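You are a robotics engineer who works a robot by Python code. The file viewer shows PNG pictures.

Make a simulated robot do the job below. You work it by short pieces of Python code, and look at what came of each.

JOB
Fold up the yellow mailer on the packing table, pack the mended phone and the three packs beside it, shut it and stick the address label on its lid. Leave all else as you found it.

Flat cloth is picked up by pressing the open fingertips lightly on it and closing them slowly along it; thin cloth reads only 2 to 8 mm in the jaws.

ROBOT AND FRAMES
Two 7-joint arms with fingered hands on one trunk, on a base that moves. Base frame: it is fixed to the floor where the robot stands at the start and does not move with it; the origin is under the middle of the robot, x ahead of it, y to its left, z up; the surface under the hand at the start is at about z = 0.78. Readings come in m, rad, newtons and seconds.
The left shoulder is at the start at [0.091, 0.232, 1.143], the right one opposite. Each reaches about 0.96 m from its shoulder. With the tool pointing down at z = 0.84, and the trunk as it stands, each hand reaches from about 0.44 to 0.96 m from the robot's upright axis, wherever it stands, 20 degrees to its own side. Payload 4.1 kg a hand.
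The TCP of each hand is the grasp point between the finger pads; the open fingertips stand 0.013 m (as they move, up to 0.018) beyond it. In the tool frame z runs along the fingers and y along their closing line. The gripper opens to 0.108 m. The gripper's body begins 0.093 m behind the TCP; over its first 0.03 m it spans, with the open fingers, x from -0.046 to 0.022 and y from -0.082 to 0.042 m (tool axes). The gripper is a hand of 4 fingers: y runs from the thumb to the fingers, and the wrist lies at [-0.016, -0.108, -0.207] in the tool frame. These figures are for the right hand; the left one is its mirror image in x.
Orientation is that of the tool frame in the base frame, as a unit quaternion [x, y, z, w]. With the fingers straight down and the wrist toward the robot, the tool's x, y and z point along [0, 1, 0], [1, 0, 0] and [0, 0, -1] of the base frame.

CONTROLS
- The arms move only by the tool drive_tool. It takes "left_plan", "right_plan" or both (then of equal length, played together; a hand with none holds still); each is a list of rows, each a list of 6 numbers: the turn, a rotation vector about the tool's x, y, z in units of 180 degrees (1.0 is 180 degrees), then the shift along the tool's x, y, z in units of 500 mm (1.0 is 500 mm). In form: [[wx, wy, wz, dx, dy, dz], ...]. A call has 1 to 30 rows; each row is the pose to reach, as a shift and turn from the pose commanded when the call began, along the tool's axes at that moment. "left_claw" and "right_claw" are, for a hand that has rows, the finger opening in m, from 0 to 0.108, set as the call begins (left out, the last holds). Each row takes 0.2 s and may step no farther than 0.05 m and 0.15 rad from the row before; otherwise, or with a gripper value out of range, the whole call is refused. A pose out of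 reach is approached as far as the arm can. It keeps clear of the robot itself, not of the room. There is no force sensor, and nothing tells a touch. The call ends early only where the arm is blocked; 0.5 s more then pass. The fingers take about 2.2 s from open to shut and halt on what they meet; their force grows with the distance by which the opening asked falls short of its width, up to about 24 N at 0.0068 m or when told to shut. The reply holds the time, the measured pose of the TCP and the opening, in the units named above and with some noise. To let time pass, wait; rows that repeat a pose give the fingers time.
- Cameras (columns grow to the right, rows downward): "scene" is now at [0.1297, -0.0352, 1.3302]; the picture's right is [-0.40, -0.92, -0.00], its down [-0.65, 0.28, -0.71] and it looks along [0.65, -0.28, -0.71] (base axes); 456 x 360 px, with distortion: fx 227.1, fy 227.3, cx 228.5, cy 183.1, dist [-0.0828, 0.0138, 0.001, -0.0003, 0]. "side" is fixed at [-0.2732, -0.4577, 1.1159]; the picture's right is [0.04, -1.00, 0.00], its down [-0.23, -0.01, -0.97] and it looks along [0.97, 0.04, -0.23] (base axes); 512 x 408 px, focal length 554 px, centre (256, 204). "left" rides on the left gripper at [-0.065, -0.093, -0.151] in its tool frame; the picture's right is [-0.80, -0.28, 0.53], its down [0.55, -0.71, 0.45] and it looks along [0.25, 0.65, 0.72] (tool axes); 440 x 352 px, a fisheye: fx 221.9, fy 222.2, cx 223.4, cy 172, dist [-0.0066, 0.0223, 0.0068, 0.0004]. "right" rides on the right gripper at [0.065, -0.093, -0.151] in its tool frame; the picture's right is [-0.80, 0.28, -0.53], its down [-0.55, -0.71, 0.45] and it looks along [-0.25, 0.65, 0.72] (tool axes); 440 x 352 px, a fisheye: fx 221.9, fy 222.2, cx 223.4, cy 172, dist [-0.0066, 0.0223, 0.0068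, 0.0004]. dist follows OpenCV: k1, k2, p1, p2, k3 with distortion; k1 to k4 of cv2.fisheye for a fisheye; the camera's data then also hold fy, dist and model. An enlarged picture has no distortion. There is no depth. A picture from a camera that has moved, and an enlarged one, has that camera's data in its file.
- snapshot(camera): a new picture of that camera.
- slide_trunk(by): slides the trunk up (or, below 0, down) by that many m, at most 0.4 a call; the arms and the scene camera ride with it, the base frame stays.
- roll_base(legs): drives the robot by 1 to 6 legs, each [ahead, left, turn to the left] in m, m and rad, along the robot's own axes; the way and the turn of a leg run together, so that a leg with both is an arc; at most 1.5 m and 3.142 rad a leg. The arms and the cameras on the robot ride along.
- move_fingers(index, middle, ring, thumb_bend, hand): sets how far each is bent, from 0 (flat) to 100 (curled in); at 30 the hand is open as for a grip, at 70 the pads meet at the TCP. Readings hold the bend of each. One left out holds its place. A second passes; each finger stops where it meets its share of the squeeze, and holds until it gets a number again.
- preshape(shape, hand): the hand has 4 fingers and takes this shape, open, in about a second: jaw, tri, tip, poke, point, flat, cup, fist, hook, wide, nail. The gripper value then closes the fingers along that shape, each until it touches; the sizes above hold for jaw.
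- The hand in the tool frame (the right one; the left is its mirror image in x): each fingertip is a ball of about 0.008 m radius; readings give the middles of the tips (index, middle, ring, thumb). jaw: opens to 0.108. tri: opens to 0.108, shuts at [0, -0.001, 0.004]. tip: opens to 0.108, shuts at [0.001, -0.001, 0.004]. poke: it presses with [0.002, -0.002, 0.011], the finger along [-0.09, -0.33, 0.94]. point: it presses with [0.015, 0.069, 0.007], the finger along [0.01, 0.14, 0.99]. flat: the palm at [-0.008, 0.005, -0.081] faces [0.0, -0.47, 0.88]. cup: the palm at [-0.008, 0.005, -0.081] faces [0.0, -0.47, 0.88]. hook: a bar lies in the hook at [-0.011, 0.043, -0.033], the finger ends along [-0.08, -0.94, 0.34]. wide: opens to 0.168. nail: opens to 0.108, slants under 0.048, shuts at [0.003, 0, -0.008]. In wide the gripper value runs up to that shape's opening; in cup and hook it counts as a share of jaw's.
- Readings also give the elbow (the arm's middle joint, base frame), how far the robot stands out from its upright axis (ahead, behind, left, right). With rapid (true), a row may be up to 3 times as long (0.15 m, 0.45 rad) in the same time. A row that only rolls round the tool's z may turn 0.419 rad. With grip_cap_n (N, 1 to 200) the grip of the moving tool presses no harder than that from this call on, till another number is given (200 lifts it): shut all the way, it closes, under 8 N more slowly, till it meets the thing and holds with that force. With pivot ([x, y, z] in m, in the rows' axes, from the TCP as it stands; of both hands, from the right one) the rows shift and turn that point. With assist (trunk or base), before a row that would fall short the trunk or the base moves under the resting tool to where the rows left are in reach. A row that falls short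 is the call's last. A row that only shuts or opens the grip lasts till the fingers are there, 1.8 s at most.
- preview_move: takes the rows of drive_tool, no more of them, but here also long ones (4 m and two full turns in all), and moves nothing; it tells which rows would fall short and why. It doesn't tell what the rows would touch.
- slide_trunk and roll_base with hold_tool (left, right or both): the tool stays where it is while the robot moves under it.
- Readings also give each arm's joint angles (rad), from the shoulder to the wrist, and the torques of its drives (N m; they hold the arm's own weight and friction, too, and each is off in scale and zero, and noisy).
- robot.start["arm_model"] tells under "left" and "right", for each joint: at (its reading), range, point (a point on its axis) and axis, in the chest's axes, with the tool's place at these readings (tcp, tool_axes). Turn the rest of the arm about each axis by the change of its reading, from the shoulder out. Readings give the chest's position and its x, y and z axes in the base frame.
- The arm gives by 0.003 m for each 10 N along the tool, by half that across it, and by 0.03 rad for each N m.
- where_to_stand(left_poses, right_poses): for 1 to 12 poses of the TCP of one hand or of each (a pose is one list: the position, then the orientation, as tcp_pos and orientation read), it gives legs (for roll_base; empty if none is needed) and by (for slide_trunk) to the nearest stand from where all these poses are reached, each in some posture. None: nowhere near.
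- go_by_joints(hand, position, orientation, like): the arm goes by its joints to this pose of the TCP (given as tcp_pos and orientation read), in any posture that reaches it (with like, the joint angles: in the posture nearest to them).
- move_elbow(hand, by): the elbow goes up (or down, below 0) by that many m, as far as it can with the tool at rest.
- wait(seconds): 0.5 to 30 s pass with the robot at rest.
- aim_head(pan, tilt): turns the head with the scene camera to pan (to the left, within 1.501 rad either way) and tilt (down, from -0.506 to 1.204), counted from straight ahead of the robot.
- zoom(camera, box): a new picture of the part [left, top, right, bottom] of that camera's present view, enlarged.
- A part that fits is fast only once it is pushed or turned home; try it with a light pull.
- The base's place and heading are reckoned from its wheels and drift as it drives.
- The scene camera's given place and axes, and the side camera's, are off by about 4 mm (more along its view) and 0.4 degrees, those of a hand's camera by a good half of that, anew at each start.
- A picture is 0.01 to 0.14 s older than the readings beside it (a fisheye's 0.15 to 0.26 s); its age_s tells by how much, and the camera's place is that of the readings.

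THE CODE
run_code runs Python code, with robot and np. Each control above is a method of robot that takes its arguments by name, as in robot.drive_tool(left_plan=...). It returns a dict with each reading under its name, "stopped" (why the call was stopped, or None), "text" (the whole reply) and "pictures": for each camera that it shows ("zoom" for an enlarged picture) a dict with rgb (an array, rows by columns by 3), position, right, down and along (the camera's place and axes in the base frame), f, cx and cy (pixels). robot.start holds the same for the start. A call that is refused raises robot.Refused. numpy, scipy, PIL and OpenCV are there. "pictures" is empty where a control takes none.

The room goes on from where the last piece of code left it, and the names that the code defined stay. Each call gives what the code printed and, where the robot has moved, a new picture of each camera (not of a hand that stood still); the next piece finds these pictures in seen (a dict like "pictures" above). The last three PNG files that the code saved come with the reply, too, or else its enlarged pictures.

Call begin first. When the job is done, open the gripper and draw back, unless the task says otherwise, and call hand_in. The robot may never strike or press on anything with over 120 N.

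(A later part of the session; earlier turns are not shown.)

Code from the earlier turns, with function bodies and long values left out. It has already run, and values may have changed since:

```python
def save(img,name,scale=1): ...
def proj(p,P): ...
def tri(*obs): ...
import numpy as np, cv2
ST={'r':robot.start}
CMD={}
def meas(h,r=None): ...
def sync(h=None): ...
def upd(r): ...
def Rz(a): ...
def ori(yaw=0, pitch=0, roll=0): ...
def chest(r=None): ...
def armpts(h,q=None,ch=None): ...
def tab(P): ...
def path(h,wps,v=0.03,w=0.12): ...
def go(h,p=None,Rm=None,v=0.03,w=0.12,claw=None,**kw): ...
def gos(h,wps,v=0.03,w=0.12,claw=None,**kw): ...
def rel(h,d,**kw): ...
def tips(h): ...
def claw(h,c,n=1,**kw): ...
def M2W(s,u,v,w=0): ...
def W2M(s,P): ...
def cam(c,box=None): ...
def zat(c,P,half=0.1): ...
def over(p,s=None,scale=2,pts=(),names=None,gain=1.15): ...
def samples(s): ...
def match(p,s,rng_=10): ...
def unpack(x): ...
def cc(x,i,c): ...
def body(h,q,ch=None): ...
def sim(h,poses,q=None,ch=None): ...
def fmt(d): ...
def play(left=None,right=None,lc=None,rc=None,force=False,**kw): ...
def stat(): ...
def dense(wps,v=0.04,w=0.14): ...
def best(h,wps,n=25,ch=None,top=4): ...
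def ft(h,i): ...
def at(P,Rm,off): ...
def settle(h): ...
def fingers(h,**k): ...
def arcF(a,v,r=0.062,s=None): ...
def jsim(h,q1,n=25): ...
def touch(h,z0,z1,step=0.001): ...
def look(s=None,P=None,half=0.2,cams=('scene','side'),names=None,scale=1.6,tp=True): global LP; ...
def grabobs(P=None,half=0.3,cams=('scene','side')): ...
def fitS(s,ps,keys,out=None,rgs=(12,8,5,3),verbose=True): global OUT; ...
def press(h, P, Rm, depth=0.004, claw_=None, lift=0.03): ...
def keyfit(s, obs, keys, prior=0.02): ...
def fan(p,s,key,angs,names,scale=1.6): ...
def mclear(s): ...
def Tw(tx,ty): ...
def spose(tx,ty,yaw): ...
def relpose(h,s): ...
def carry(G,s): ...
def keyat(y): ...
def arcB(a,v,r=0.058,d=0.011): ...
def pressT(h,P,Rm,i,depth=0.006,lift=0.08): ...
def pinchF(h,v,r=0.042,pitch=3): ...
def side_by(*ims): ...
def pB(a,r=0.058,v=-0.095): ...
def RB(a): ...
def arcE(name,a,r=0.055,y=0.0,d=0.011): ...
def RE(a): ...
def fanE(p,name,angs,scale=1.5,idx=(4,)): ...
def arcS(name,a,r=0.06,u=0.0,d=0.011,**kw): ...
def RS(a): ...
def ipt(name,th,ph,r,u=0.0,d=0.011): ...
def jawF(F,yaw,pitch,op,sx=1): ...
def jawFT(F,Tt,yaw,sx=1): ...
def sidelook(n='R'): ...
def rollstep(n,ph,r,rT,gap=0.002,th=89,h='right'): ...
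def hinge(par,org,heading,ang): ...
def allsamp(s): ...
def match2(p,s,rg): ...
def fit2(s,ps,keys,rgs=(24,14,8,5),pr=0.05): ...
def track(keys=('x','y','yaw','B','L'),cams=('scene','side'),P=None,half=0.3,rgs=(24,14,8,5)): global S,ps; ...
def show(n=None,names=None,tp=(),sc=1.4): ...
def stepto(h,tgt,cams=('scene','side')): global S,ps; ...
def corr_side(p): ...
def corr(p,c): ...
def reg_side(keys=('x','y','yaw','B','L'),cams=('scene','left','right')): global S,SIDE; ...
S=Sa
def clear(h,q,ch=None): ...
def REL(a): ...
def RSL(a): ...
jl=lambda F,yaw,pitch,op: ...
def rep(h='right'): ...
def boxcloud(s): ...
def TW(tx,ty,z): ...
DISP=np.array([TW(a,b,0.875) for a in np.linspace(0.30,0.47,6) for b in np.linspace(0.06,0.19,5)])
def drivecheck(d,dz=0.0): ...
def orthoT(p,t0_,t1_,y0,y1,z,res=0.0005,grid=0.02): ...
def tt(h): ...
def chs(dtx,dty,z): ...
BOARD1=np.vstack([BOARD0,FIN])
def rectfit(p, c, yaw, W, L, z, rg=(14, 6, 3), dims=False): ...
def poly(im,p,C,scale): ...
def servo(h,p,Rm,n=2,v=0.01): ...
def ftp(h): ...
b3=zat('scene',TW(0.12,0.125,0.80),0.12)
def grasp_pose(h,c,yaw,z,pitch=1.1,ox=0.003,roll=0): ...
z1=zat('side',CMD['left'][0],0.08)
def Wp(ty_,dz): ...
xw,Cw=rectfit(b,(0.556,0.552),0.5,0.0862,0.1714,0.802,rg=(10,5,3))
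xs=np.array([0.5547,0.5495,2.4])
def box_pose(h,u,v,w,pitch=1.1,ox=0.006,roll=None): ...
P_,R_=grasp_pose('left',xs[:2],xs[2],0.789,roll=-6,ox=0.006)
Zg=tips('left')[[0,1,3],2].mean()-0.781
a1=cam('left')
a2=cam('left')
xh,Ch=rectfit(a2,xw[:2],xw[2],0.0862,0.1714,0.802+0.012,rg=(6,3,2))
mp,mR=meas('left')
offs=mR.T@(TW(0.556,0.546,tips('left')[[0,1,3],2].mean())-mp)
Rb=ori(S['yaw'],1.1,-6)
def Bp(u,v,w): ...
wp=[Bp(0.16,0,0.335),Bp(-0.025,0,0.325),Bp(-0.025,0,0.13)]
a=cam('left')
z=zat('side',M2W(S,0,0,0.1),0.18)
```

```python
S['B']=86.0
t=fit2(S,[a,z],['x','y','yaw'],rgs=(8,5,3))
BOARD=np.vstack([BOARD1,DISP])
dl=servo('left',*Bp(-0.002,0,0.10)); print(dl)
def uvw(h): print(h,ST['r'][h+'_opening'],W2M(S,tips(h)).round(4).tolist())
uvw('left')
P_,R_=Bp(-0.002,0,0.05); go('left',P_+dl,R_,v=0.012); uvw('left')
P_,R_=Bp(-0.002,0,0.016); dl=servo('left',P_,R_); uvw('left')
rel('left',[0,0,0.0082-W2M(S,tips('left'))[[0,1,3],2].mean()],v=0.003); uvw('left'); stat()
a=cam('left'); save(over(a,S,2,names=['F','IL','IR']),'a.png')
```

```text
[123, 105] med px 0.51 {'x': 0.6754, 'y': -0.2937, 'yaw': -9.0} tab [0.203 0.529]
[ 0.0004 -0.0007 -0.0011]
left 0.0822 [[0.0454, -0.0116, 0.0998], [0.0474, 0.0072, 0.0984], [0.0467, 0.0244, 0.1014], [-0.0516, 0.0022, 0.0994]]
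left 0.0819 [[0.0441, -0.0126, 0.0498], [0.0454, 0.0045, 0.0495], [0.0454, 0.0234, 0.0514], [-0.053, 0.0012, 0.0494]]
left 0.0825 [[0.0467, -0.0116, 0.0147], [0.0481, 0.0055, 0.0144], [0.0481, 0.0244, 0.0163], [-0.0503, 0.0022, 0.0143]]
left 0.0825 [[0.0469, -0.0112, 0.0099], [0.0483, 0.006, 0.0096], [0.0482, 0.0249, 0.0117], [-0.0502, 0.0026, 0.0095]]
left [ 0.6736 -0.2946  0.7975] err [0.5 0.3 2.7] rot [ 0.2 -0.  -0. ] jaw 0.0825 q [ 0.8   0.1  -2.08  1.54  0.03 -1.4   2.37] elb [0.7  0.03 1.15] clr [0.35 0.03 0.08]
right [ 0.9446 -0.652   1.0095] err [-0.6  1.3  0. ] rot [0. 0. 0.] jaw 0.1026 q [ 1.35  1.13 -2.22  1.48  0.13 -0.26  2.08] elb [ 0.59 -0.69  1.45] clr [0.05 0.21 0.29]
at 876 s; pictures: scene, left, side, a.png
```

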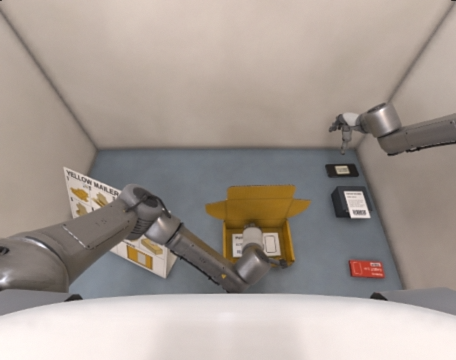

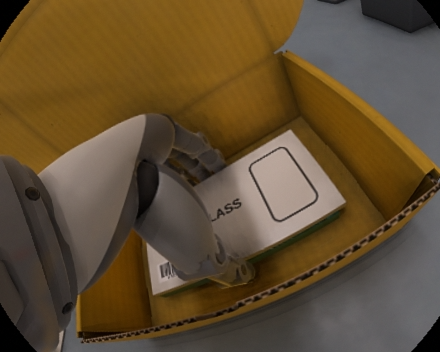

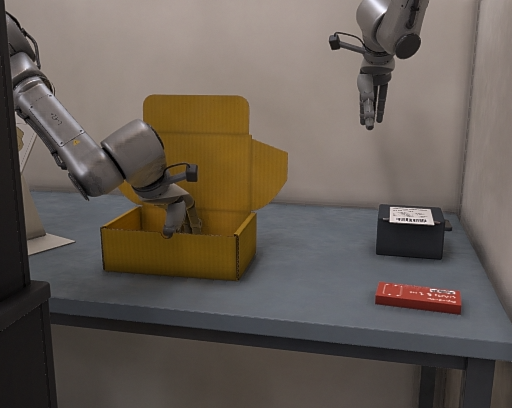

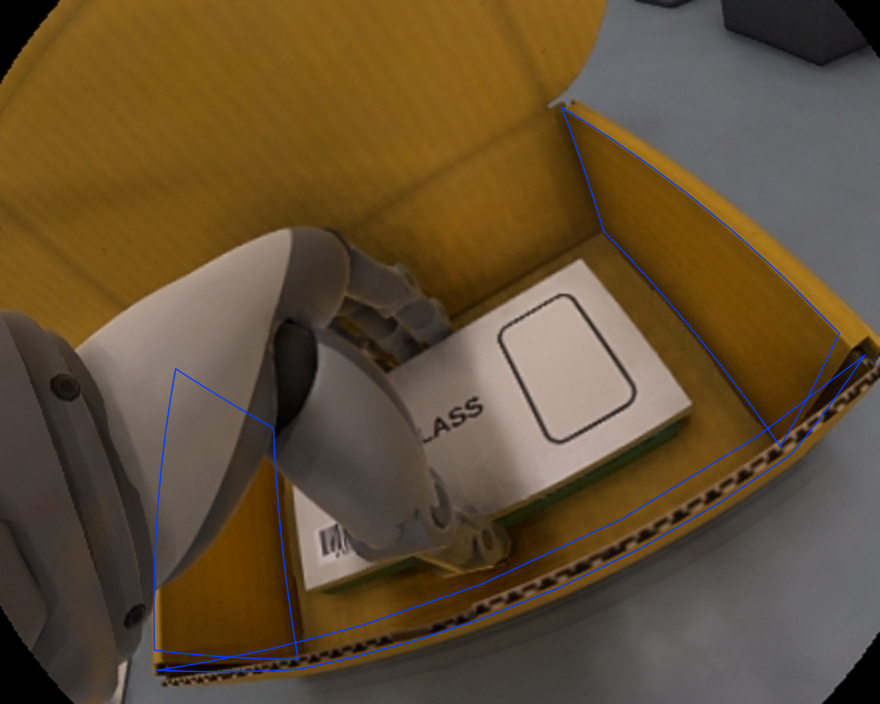

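```python
claw('left',0.096,3); uvw('left')
rel('left',[0,0,0.04],v=0.008); uvw('left')
rel('left',[0,0,0.06],v=0.02); rel('left',Rz(S['yaw'])@np.array([-0.02,0,0.08]),v=0.025); stat()
a=cam('left'); xh,Ch=rectfit(a,tab(M2W(S,0,0)),0.8,0.0862,0.1714,0.7841+0.021,rg=(8,4,2)); print(W2M(S,Ch).round(3))
save(poly(over(a,S,2,names=['F','IL','IR']),a,Ch,2),'a.png')
```

```text
left 0.0966 [[0.0538, -0.0116, 0.0098], [0.0562, 0.008, 0.0091], [0.0537, 0.0255, 0.0114], [-0.0565, 0.0044, 0.0095]]
left 0.0959 [[0.0511, -0.0126, 0.0472], [0.0521, 0.0068, 0.0468], [0.0509, 0.0245, 0.0488], [-0.0593, 0.0033, 0.0471]]
left [ 0.6538 -0.2909  0.9776] err [0.5 0.8 2.8] rot [-0.1  0.1 -0.1] jaw 0.0959 q [ 0.96  0.18 -1.89  2.09  0.17 -1.83  2.28] elb [0.75 0.04 1.21] clr [0.33 0.08 0.26]
right [ 0.9445 -0.652   1.0093] err [-0.7  1.3 -0.2] rot [0. 0. 0.] jaw 0.1026 q [ 1.35  1.13 -2.22  1.48  0.12 -0.26  2.08] elb [ 0.59 -0.69  1.45] clr [0.05 0.21 0.29]
rect [0.2057 0.5289 1.2903 0.0862 0.1714] med mm 0.22
[[-0.04  -0.087  0.021]
 [-0.041  0.084  0.021]
 [ 0.045  0.085  0.021]
 [ 0.046 -0.086  0.021]]
at 881 s; pictures: scene, left, side, a.png
```

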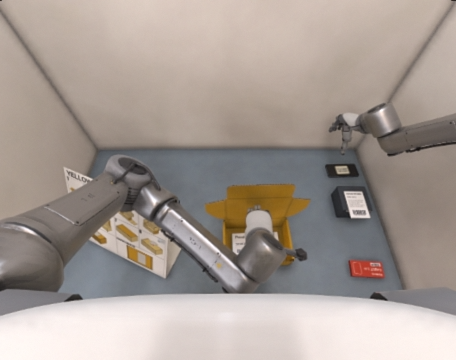

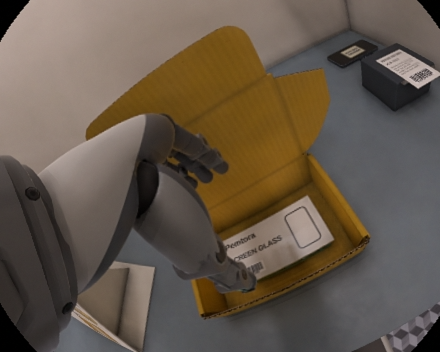

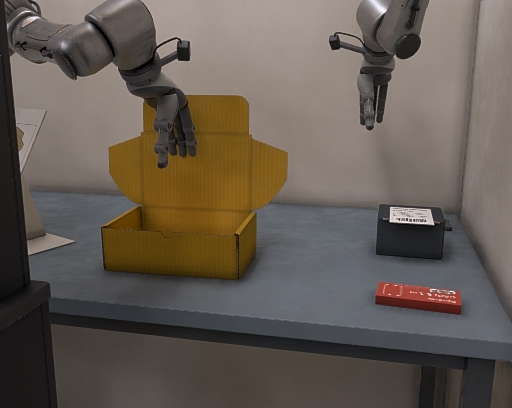

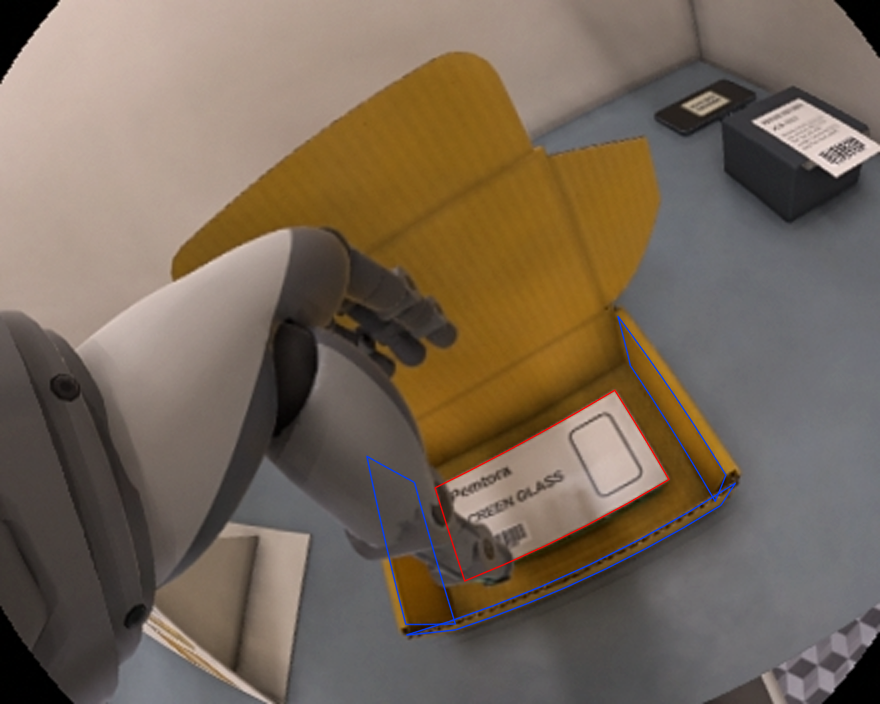

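```python
BOARD=np.vstack([BOARD1,boxcloud(S),DISP])
gos('left',[(TW(0.17,0.56,1.14),None),(TW(0.40,0.80,1.22),ori(-20,10))],v=0.035); stat()
reg_side()
z1=zat('side',TW(0.11,0.13,0.79),0.09); b3=zat('scene',TW(0.105,0.13,0.80),0.1); r1=zat('right',TW(0.548,0.10,0.786),0.1)
save(side_by(over(z1,None,1.5),over(b3,None,1.7)),'a.png'); save(over(r1,None,1.8,gain=2.0),'b.png')
print(tab(DISP).min(0),tab(DISP).max(0),DISP[:,2].max())
```

```text
Traceback (most recent call last):
  File "code142", line 2, in <module>
    gos('left',[(TW(0.17,0.56,1.14),None),(TW(0.40,0.80,1.22),ori(-20,10))],v=0.035); stat()
    ~~~^^^^^^^^^^^^^^^^^^^^^^^^^^^^^^^^^^^^^^^^^^^^^^^^^^^^^^^^^^^^^^^^^^^^^^^^^^^^^
RuntimeError: guard left: err 0.023 lim 0.020 wall 0.121 board 0.061 table 0.285 q [ 0.58  0.69 -0.59  2.39  0.4  -1.71  0.91]
at 881 s; pictures: none, as the robot has not moved
```

```python
for w0 in [(TW(0.19,0.50,1.12),ori(-9,-15)),(TW(0.19,0.47,1.12),ori(-9,-20))]:
    wp=[w0,(TW(0.34,0.55,1.15),ori(-20,-10)),(TW(0.48,0.80,1.22),ori(-20,10))]
    d=sim('left',path('left',wp)); print(fmt(d))
    if d['err']<0.001 and d['board']>0.03: gos('left',wp,v=0.035); break
stat()
reg_side()
z1=zat('side',TW(0.11,0.13,0.79),0.09); b3=zat('scene',TW(0.105,0.13,0.80),0.1); r1=zat('right',TW(0.548,0.10,0.786),0.1)
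save(side_by(over(z1,None,1.5),over(b3,None,1.7)),'a.png'); save(over(r1,None,1.8,gain=2.0),'b.png')
print(tab(DISP).min(0),tab(DISP).max(0),DISP[:,2].max())
```

```text
err 0.000 lim 0.020 wall 0.057 board 0.052 table 0.281 q [ 1.08  1.07 -1.2   2.18  0.57 -1.2   1.33]
left [ 0.9935 -0.0722  1.2193] err [-1.1  1.9 -0.7] rot [0.1 0.2 0.1] jaw 0.0958 q [ 1.28  1.15 -1.47  2.2   0.55 -1.08  1.5 ] elb [0.76 0.32 1.46] clr [0.05 0.29 0.5 ]
right [ 0.9449 -0.6518  1.0093] err [-0.3  1.5 -0.2] rot [0. 0. 0.] jaw 0.1026 q [ 1.34  1.13 -2.22  1.47  0.12 -0.26  2.08] elb [ 0.59 -0.69  1.45] clr [0.05 0.19 0.29]
[161, 4, 0] med px 0.54 {'x': 0.6793, 'y': -0.2931, 'yaw': -8.8, 'B': 85.8, 'L': 0.5} tab [0.207 0.53 ]
[199] med px 0.71 {'x': 0.6794, 'y': -0.2929, 'yaw': -8.7} tab [0.207 0.53 ]
side shift at box [-0.0001 -0.0001 -0.0867]
[0.2998 0.06  ] [0.4697 0.1899] 0.875
at 886 s; pictures: scene, left, side, a.png, b.png
```

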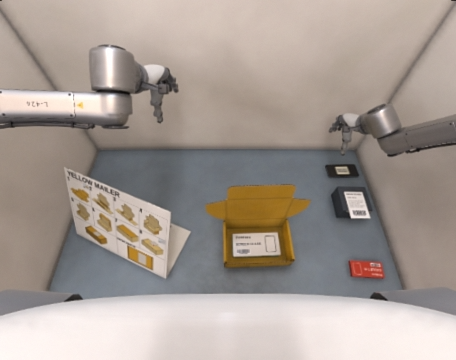

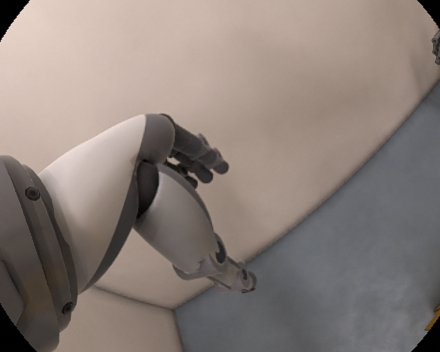

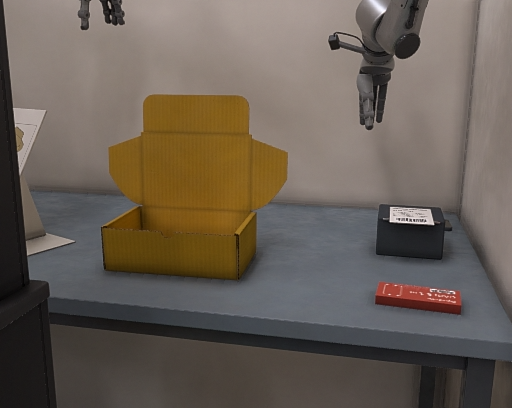

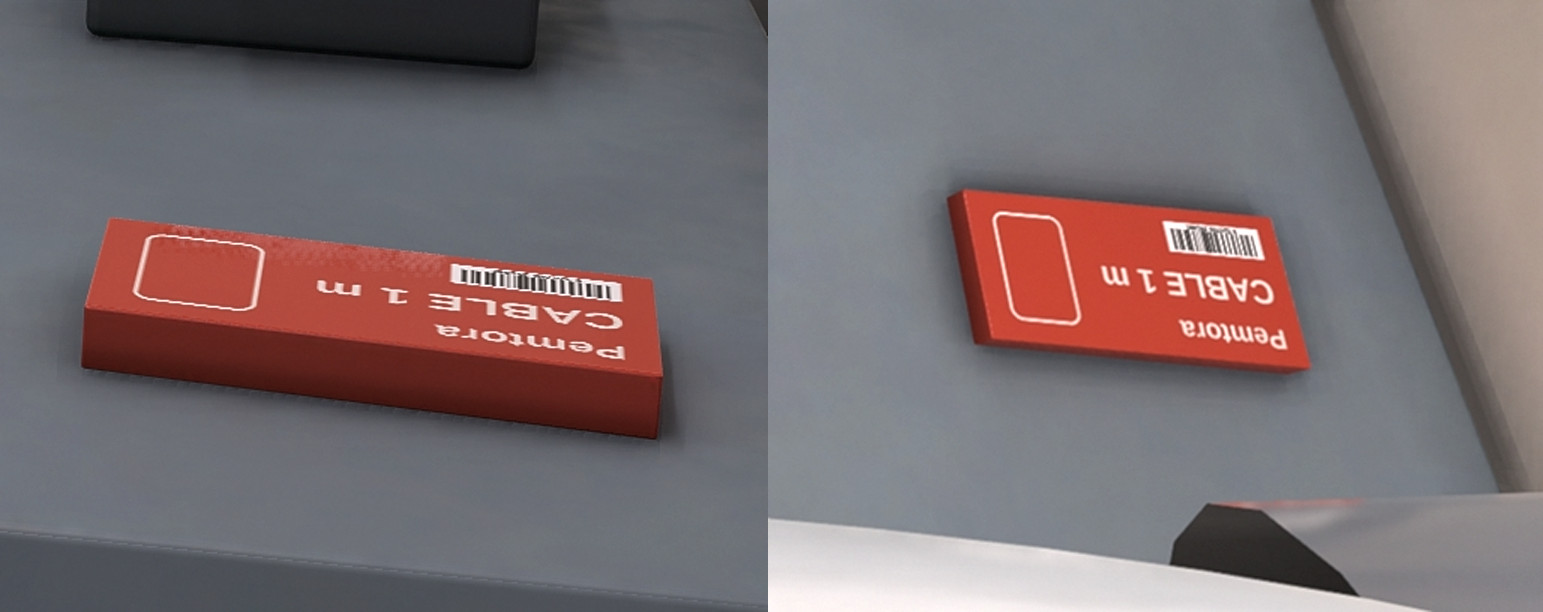

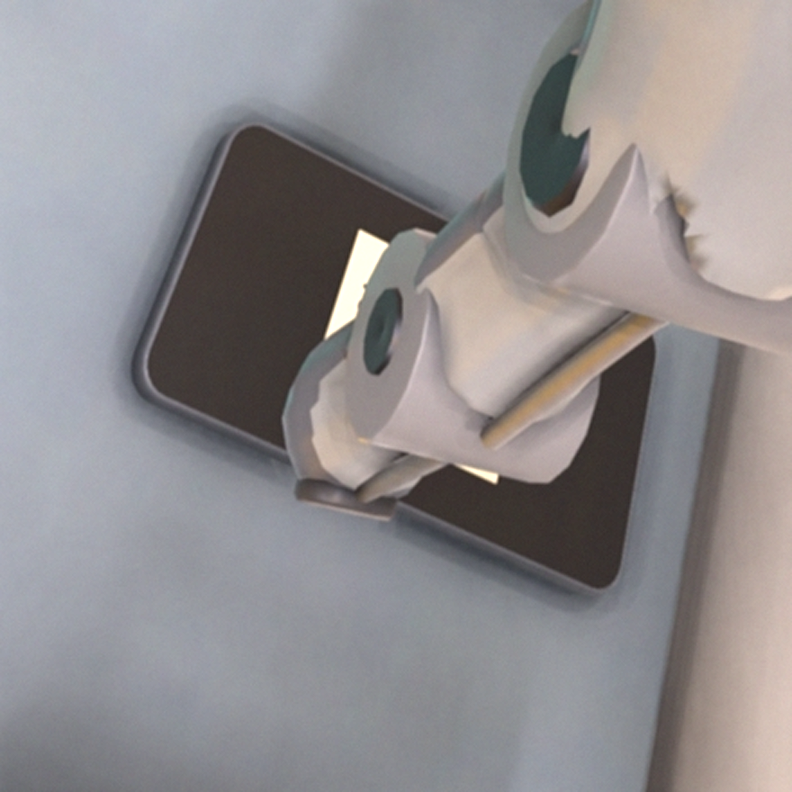

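```python
u1=[(110,218),(85,308),(661,376),(654,279)]; u2=[(966-768,190),(993-768,339),(1311-768,368),(1270-768,217)]
for p1,p2 in zip(u1,u2):
    X=tri((z1,(np.array(p1)+.5)/1.5-.5),(b3,(np.array(p2)+.5)/1.7-.5)); X=X[0] if isinstance(X,tuple) else X; print(tab(X).round(4),round(X[2],4))
print('h',60/1.5/z1['f']*np.linalg.norm(TW(0.08,0.13,0.79)-z1['position'])/np.cos(np.radians(22)))
track(('x','y','yaw')); BOARD=np.vstack([BOARD1,boxcloud(S),DISP])
c0,C0=chest()
gp=lambda tx,ty,yw,z=0.789:grasp_pose('right',(tx,ty),yw,z,roll=7,ox=0.006)
route=[gp(0.548,0.1015,1.5,0.85),gp(0.548,0.1015,1.5),gp(0.55,0.27,5),gp(0.52,0.295,40)]
route2=[gp(0.52,0.295,40),gp(0.16,0.295,40),gp(0.11,0.29,-5),gp(0.11,0.29,-5,0.81),gp(0.105,0.13,-5,0.81)]
for dtx,dty,z in [(0,0,1.33),(0,0,1.38),(0,0,1.43),(-0.06,0,1.33),(-0.06,0,1.38)]:
    print('--',dtx,dty,z); r=best('right',route,n=20,top=2,ch=chs(dtx,dty,z))
    if r: print('   on',fmt(sim('right',dense(route2),r[0]['q'],chs(dtx,dty,z))))
```

```text
[0.1403 0.1842] 0.7949
[0.0851 0.1902] 0.7945
[0.0738 0.0716] 0.7943
[0.1293 0.0654] 0.7941
h 0.01476704313832342
[150, 208] med px 0.68 {'x': 0.6792, 'y': -0.293, 'yaw': -8.8} tab [0.207 0.53 ]
-- 0 0 1.33
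right q0 [ 0.56  0.85 -0.5   1.06  1.13 -0.75  0.01] elb [ 0.52 -0.66  1.13] err 0.000 lim 0.778 wall 0.010 board 0.023 table 0.071 q [ 0.6   0.73 -0.69  1.15  1.43 -0.81 -0.56]
right q0 [ 0.68  1.   -0.93  1.09  1.35 -0.53  0.14] elb [ 0.52 -0.69  1.18] err 0.000 lim 0.802 wall 0.010 board 0.023 table 0.071 q [ 0.75  0.85 -1.08  1.16  1.71 -0.6  -0.56]
   on err 0.000 lim 0.206 wall -0.003 board 0.029 table 0.071 q [-0.77  0.83  0.    2.1   0.58 -0.55  0.38]
-- 0 0 1.38
right q0 [ 1.04  0.92 -2.19  0.85  0.97  0.27  1.32] elb [ 0.6  -0.66  1.28] err 0.006 lim 0.020 wall 0.010 board 0.021 table 0.071 q [ 1.07  0.7  -2.32  0.87  0.85  0.5   1.03]
right q0 [ 0.95  0.93 -2.    0.74  0.51  0.29  1.64] elb [ 0.58 -0.67  1.26] err 0.006 lim 0.020 wall 0.010 board 0.021 table 0.071 q [ 1.07  0.7  -2.32  0.87  0.85  0.5   1.03]
   on err 0.000 lim 0.242 wall -0.020 board 0.029 table 0.071 q [-0.69  0.98 -0.28  1.89  0.15 -0.28  0.89]
-- 0 0 1.43
right q0 [ 0.77  0.55 -0.04  0.33  1.09 -0.69 -0.69] elb [ 0.62 -0.58  1.23] err 0.030 lim 0.020 wall 0.010 board 0.022 table 0.065 q [ 0.82  0.47 -0.86  0.35  1.96 -0.76 -1.24]
right q0 [ 0.77  0.69 -0.81  0.45  1.73 -0.53 -0.55] elb [ 0.6  -0.61  1.24] err 0.030 lim 0.020 wall 0.010 board 0.022 table 0.065 q [ 0.82  0.47 -0.86  0.35  1.96 -0.76 -1.24]
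   on err 0.000 lim 0.219 wall -0.032 board 0.029 table 0.071 q [ 0.56  1.36 -1.98  1.88  2.31  0.77 -0.5 ]
-- -0.06 0 1.33
right q0 [ 0.92  0.59 -0.09  0.32  1.   -0.8  -0.55] elb [ 0.59 -0.57  1.18] err 0.022 lim 0.020 wall 0.010 board 0.019 table 0.062 q [ 1.08  0.46 -1.71  0.15  2.83 -0.87 -1.28]
right q0 [ 0.97  0.75 -1.08  0.45  1.87 -0.6  -0.42] elb [ 0.58 -0.6   1.2 ] err 0.022 lim 0.020 wall 0.010 board 0.019 table 0.062 q [ 1.08  0.46 -1.71  0.15  2.83 -0.87 -1.28]
   on err 0.296 lim 0.020 wall -0.176 board -0.048 table -0.065 q [ 0.42  0.87 -1.08  0.05  2.84 -1.27 -1.47]
-- -0.06 0 1.38
right no IK
at 886 s; pictures: 1245_zoom.png, 1247_zoom.png
```

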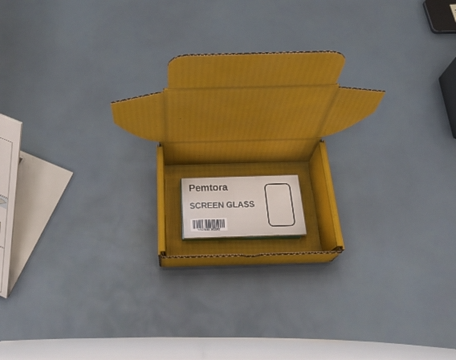

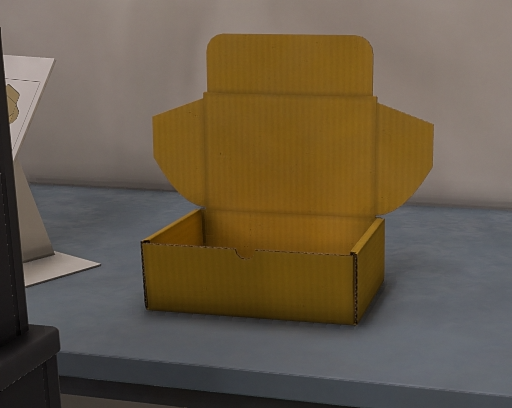

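```python
xr=np.array([0.107,0.128,-5.5,0.056,0.119])
d1=zat('side',TW(0.36,0.125,0.84),0.1); d2=zat('scene',TW(0.38,0.125,0.85),0.12); d3=zat('left',TW(0.38,0.125,0.85),0.13)
save(over(d1,None,2,gain=1.6),'a.png'); save(over(d2,None,2.2,gain=1.3),'b.png'); save(over(d3,None,2,gain=1.6),'c.png')
```

```text
at 886 s; pictures: a.png, b.png, c.png
```

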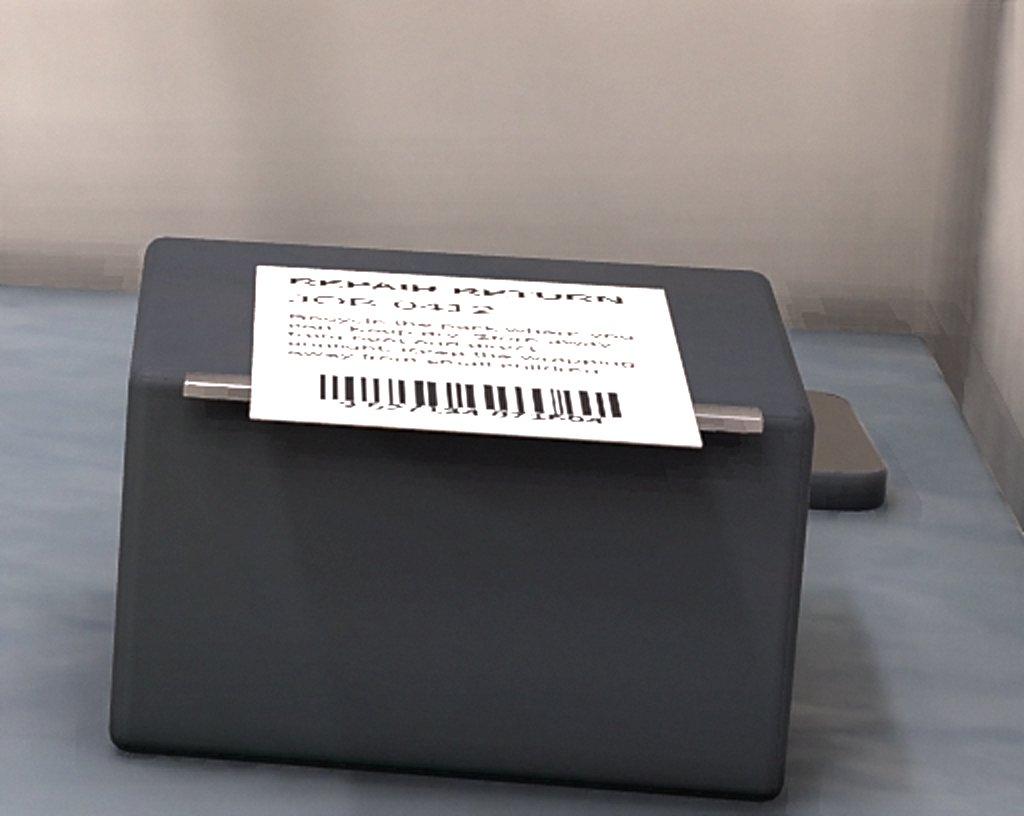

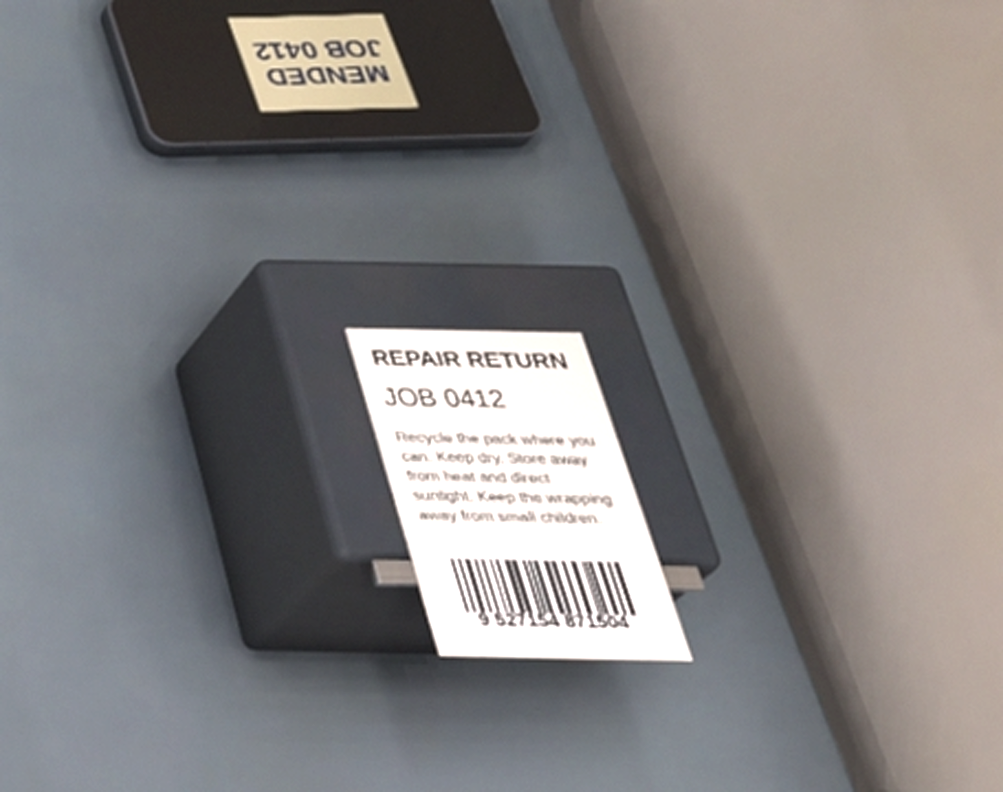

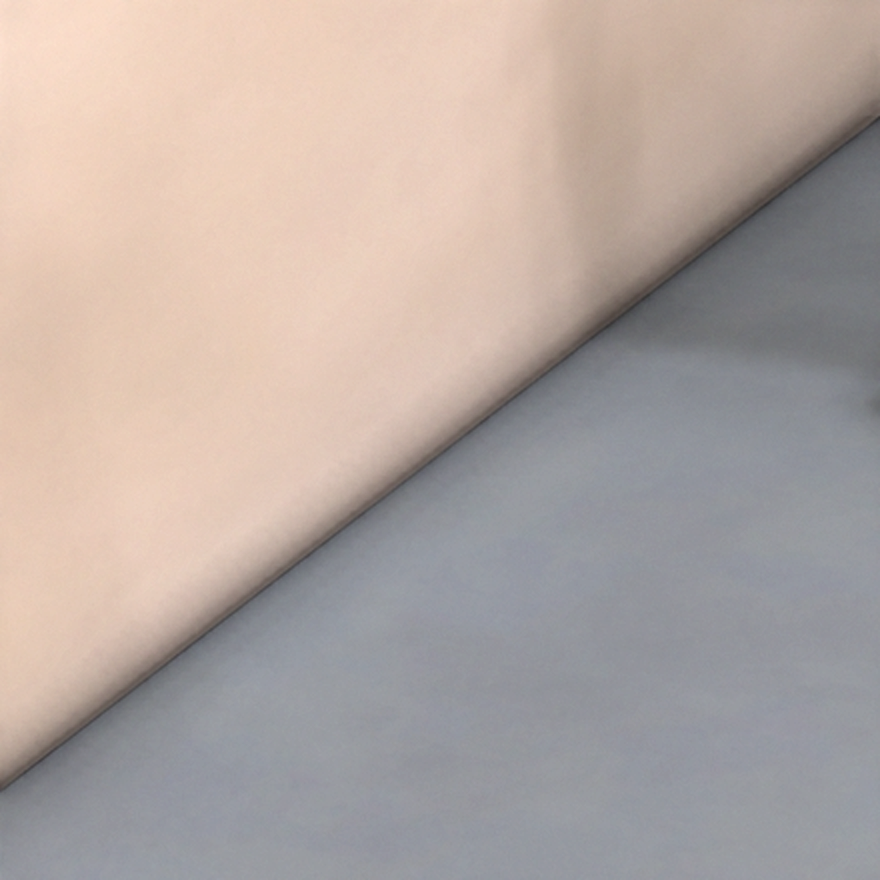

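```python
def tri2(pa,ua,sa,pb,ub,sb):
    X=tri((pa,(np.array(ua)+.5)/sa-.5),(pb,(np.array(ub)+.5)/sb-.5)); X=X[0] if isinstance(X,tuple) else X
    return X,np.linalg.norm((proj(pa,X)+.5)*sa-.5-ua)
LAB=[]
for n,ua,ub in [('lab BL',(257,266),(346,328)),('lab BR',(665,290),(582,333)),('lab FR',(702,446),(692,660)),('lab FL',(250,418),(440,656)),
   ('bar L',(184,392),(377,584)),('bar R',(763,428),(705,588)),('top BL',(150,238),(261,261)),('top BR',(764,271),(618,268)),('top FL',(131,378),(338,557)),('top FR',(812,416),(719,565)),('bot FL',(111,748),(246,648))]:
    X,e=tri2(d1,ua,2,d2,ub,2.2); print(n,tab(X).round(4),round(X[2],4),'e %.1f'%e)
    if n[:3]=='lab': LAB.append(X)
LAB=np.array(LAB); print(np.linalg.norm(LAB-np.roll(LAB,1,0),axis=1))
print('phone h',(509-473)/2/d1['f']*np.linalg.norm(TW(0.515,0.04,0.785)-d1['position'])/np.cos(np.radians(14)))
```

```text
lab BL [0.3963 0.1645] 0.8556 e 1.7
lab BR [0.3939 0.0883] 0.8554 e 2.8
lab FR [0.2801 0.0927] 0.8552 e 3.0
lab FL [0.282  0.1688] 0.8553 e 1.5
bar L [0.307  0.1795] 0.8529 e 1.0
bar R [0.3046 0.0793] 0.8529 e 0.0
top BL [0.4229 0.1845] 0.854 e 0.9
top BR [0.4191 0.0673] 0.8542 e 3.2
top FL [0.3163 0.1888] 0.8526 e 0.7
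top FR [0.3126 0.0709] 0.8528 e 6.0
bot FL [0.3167 0.1884] 0.7814 e 0.3
[0.1144 0.0763 0.1139 0.0761]
phone h 0.008408190684249537
at 886 s; pictures: none, as the robot has not moved
```

```python
DISP=np.array([TW(a_,b_,z_) for a_ in np.linspace(0.282,0.424,8) for b_ in np.linspace(0.068,0.189,7) for z_ in (0.82,0.856)])
BOARD=np.vstack([BOARD1,boxcloud(S),DISP])
gp=lambda tx,ty,yw,z=0.789,roll=0:grasp_pose('right',(tx,ty),yw,z,roll=roll,ox=0.003)
route=[gp(0.548,0.1015,1.5,0.85),gp(0.548,0.1015,1.5),gp(0.55,0.27,5),gp(0.52,0.295,40)]
seg=[gp(0.52,0.295,40),gp(0.35,0.295,40),gp(0.20,0.295,40),gp(0.13,0.29,-5)]
for dtx,dty,z in [(0,0,1.33),(0,0.04,1.30)]:
    print('--',dtx,dty,z); ch=chs(dtx,dty,z); r=best('right',route,n=20,top=2,ch=ch)
    q=r[0]['q']
    for a_,b_ in zip(seg[:-1],seg[1:]):
        d=sim('right',dense([a_,b_]),q,ch); q=d['q']; print('   on',fmt(d),armpts('right',q,ch)[3].round(2))
print('current', fmt(sim('right',dense([(CMD['right'][0]-[0,0,0.10],CMD['right'][1])]+route),None,chs(0,0,1.33))))
for dtx,dty,z in [(-0.2,0,1.25),(-0.3,0,1.25),(-0.25,-0.05,1.2)]:
    print('--B',dtx,dty,z); ch=chs(dtx,dty,z)
    best('right',[gp(0.2,0.295,40),gp(0.13,0.29,-5),gp(0.107,0.128,-5,0.8),gp(0.107,0.128,-5,0.8,6),gp(0.12,0.3,0,0.9,6),gp(0.2,0.53,0,0.9,6),gp(0.2,0.53,0,0.81,6)],n=16,top=2,ch=ch)
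```

```text
-- 0 0 1.33
right q0 [ 1.05  1.09 -1.89  1.13  0.91 -0.08  1.08] elb [ 0.57 -0.69  1.27] err 0.000 lim 0.519 wall 0.032 board 0.063 table 0.072 q [ 1.09  0.9  -2.05  1.2   0.7   0.17  0.89]
right q0 [ 1.05  1.07 -1.98  0.98  0.18  0.09  1.85] elb [ 0.57 -0.69  1.26] err 0.000 lim 0.583 wall 0.032 board 0.063 table 0.072 q [ 0.95  0.9  -1.8   1.02 -0.09  0.28  1.52]
   on err 0.000 lim 0.519 wall -0.005 board 0.046 table 0.072 q [ 0.56  1.21 -1.44  1.75  0.33 -0.2   0.8 ] [ 0.45 -0.73  1.21]
   on err 0.000 lim 0.503 wall -0.032 board 0.021 table 0.072 q [ 0.03  1.3  -1.1   2.01 -0.03 -0.27  0.89] [ 0.31 -0.73  1.2 ]
   on err 0.000 lim 0.347 wall -0.032 board 0.059 table 0.072 q [-0.49  0.95 -0.68  2.17 -0.37 -0.84  1.29] [ 0.17 -0.63  1.12]
-- 0 0.04 1.3
right q0 [ 0.71  1.07 -0.98  1.11  1.26 -0.54  0.19] elb [ 0.52 -0.66  1.18] err 0.000 lim 0.872 wall 0.032 board 0.063 table 0.072 q [ 0.79  0.98 -1.19  1.3   1.61 -0.49 -0.45]
right q0 [ 0.54  0.8  -0.28  1.06  0.92 -0.88 -0.08] elb [ 0.53 -0.61  1.09] err 0.000 lim 0.818 wall 0.032 board 0.056 table 0.072 q [ 0.5   0.73 -0.48  1.27  1.2  -0.91 -0.56]
   on err 0.000 lim 0.657 wall 0.020 board 0.046 table 0.072 q [ 0.39  1.26 -1.11  1.86  0.9  -0.34  0.18] [ 0.41 -0.7   1.18]
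   on err 0.000 lim 0.405 wall 0.001 board 0.021 table 0.072 q [-0.16  1.34 -0.81  2.11  0.45 -0.31  0.4 ] [ 0.28 -0.69  1.19]
   on err 0.000 lim 0.258 wall 0.001 board 0.059 table 0.072 q [-0.64  0.78 -0.34  2.26 -0.08 -0.82  0.84] [ 0.12 -0.54  1.07]
current err 0.000 lim 0.340 wall 0.032 board 0.063 table 0.072 q [ 0.93  0.9  -1.75  1.   -0.19  0.3   1.59]
--B -0.2 0 1.25
right q0 [ 0.15  0.54 -0.08  1.86  0.86 -1.3  -0.42] elb [ 0.21 -0.54  0.93] err 0.000 lim 0.157 wall 0.050 board 0.038 table 0.072 q [ 0.2   0.11 -0.5   1.93 -0.09 -1.42  0.61]
right q0 [ 0.23  0.15  0.29  1.83  0.6  -1.62 -0.75] elb [ 0.27 -0.42  0.89] err 0.000 lim 0.049 wall 0.050 board 0.038 table 0.072 q [ 0.14 -0.33 -0.15  1.88 -0.3  -1.37  0.12]
--B -0.3 0 1.25
right q0 [ 0.41  0.41  0.    1.5   0.8  -1.34 -0.59] elb [ 0.22 -0.49  0.94] err 0.000 lim 0.357 wall 0.050 board 0.038 table 0.072 q [ 0.4  -0.03 -0.28  1.6  -0.08 -1.32  0.45]
right q0 [ 0.64  1.01 -0.93  1.56  1.24 -0.66 -0.14] elb [ 0.22 -0.64  1.1 ] err 0.000 lim 0.403 wall -0.017 board 0.038 table 0.072 q [ 0.64  0.53 -0.95  1.69  0.27 -1.2   1.17]
--B -0.25 -0.05 1.2
right q0 [ 0.65 -0.23  0.75  1.73  0.09 -1.82 -1.12] elb [ 0.35 -0.33  0.91] err 0.000 lim 0.020 wall 0.050 board 0.038 table 0.072 q [ 0.33 -0.36 -0.15  1.75 -0.35 -1.44  0.22]
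right q0 [ 0.9  -0.34  1.13  1.68 -0.17 -1.8  -1.4 ] elb [ 0.4  -0.29  0.96] err 0.000 lim 0.020 wall 0.050 board 0.038 table 0.072 q [ 0.33 -0.36 -0.15  1.75 -0.35 -1.44  0.22]
at 886 s; pictures: none, as the robot has not moved
```

```python
rel('left',[0,0,0.04]); upd(robot.slide_trunk(by=-0.10)); sync(); upd(robot.preshape(shape='tri',hand='right')); sync('right'); stat()
b2=zat('scene',TW(0.549,0.106,0.79),0.12); xp,Cp=rectfit(b2,(0.548,0.1015),1.5,0.0685,0.145,0.7895,rg=(4,3,2))
P_,R_=gp(xp[0],xp[1]+0.002,xp[2])
gos('right',[(P_+[0,0,0.09],R_),(P_+[0,0,0.04],R_)],v=0.025,claw=0.09); stat()
dl=servo('right',P_+[0,0,0.018],R_); tt('right'); ftp('right')
a=cam('right'); save(poly(over(a,None,2,list(tips('right')),gain=1.5),a,Cp,2),'a.png')
```

```text
left [ 0.9927 -0.0737  1.1623] err [-0.5 -1.  -0.6] rot [0. 0. 0.] jaw 0.0958 q [ 1.36  1.18 -1.45  2.23  0.66 -1.1   1.48] elb [0.76 0.32 1.38] clr [0.05 0.23 0.45]
right [ 0.9439 -0.6517  0.9104] err [0. 0. 0.] rot [0. 0. 0.] tri 0.1067 q [ 1.34  1.13 -2.21  1.48  0.12 -0.26  2.08] elb [ 0.58 -0.69  1.35] clr [0.05 0.14 0.19]
rect [0.5477 0.1015 2.1895 0.0685 0.145 ] med mm 0.49
left [ 0.9926 -0.0742  1.1623] err [-0.6 -1.5 -0.6] rot [0. 0. 0.] jaw 0.0958 q [ 1.36  1.18 -1.45  2.23  0.66 -1.1   1.48] elb [0.76 0.32 1.38] clr [0.05 0.23 0.45]
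right [ 0.9426 -0.7699  0.8317] err [ 0.1 -1.1 -1.1] rot [-0.   0.  -0.5] tri 0.0856 q [ 0.98  1.03 -1.91  0.92  0.15  0.1   1.84] elb [ 0.57 -0.69  1.24] clr [0.03 0.1  0.11]
right open 0.0919 [[0.6014, 0.1171, 0.8065], [0.6001, 0.0989, 0.8072], [0.5399, 0.0787, 0.8698], [0.4945, 0.0982, 0.8064]]
0.0919 [[0.0094, 0.0533, 0.005], [-0.0087, 0.0515, 0.0042], [-0.027, -0.008, -0.0596], [-0.0062, -0.0541, 0.0029]]
at 893 s; pictures: scene, right, left, side, a.png
```

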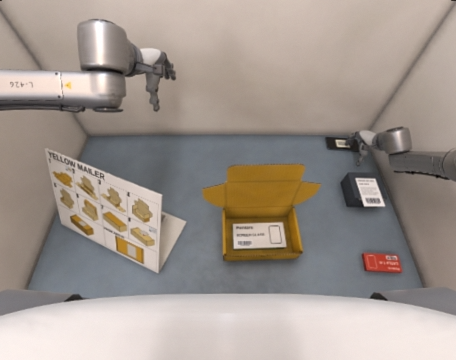

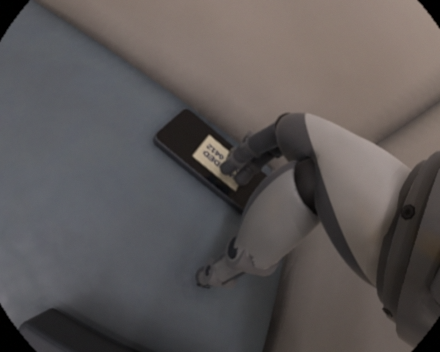

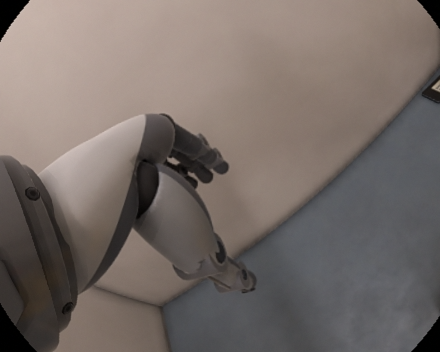

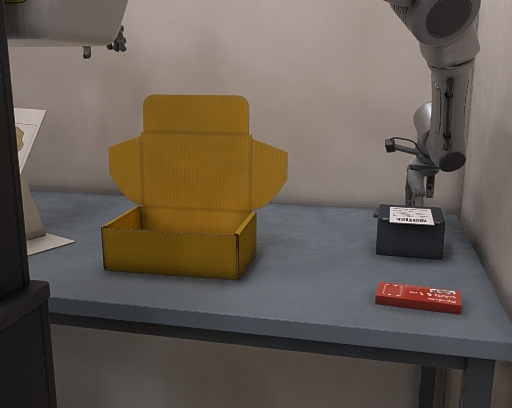

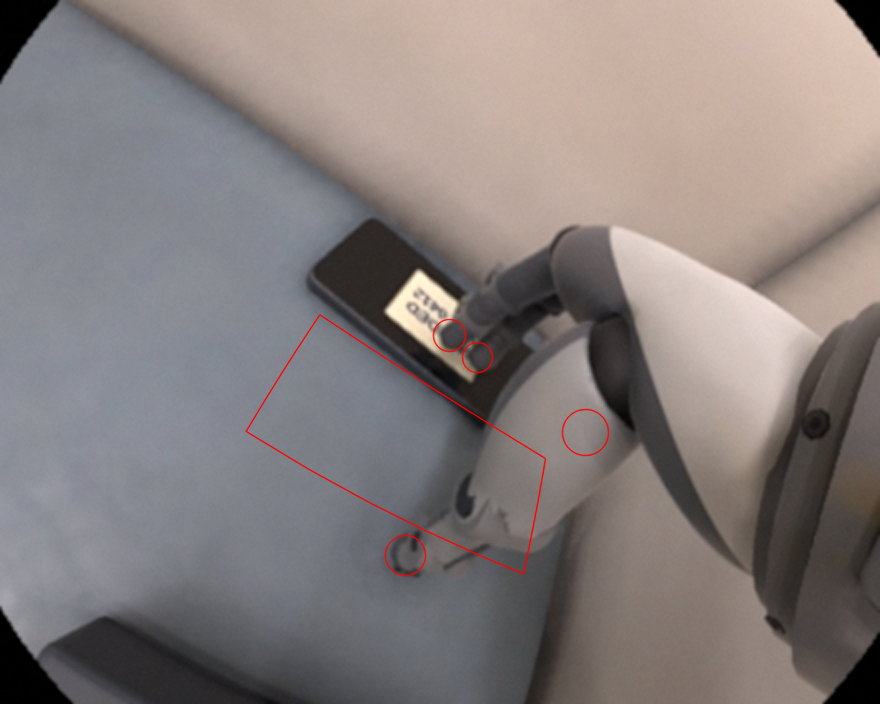

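```python
b5=zat('scene',TW(0.60,0.106,0.79),0.14)
save(side_by(poly(over(b2,None,1.5),b2,Cp,1.5),poly(over(b5,None,1.5),b5,Cp,1.5)),'a.png')
z5=zat('side',TW(0.45,0.10,0.82),0.16); save(over(z5,None,1.8,gain=1.5),'b.png')
r5=zat('right',TW(0.63,0.13,0.79),0.09); save(over(r5,None,1.8,gain=1.6),'c.png'); stat()
```

```text
left [ 0.9925 -0.074   1.1623] err [-0.7 -1.3 -0.6] rot [0. 0. 0.] jaw 0.0958 q [ 1.36  1.18 -1.45  2.23  0.66 -1.1   1.48] elb [0.76 0.32 1.38] clr [0.05 0.23 0.45]
right [ 0.9435 -0.7693  0.8104] err [ 0.6 -1.  -1.6] rot [ 0.1 -0.  -0.5] tri 0.0919 q [ 0.93  0.98 -1.87  0.83  0.17  0.12  1.8 ] elb [ 0.57 -0.68  1.22] clr [0.03 0.08 0.09]
at 893 s; pictures: a.png, b.png, c.png
```

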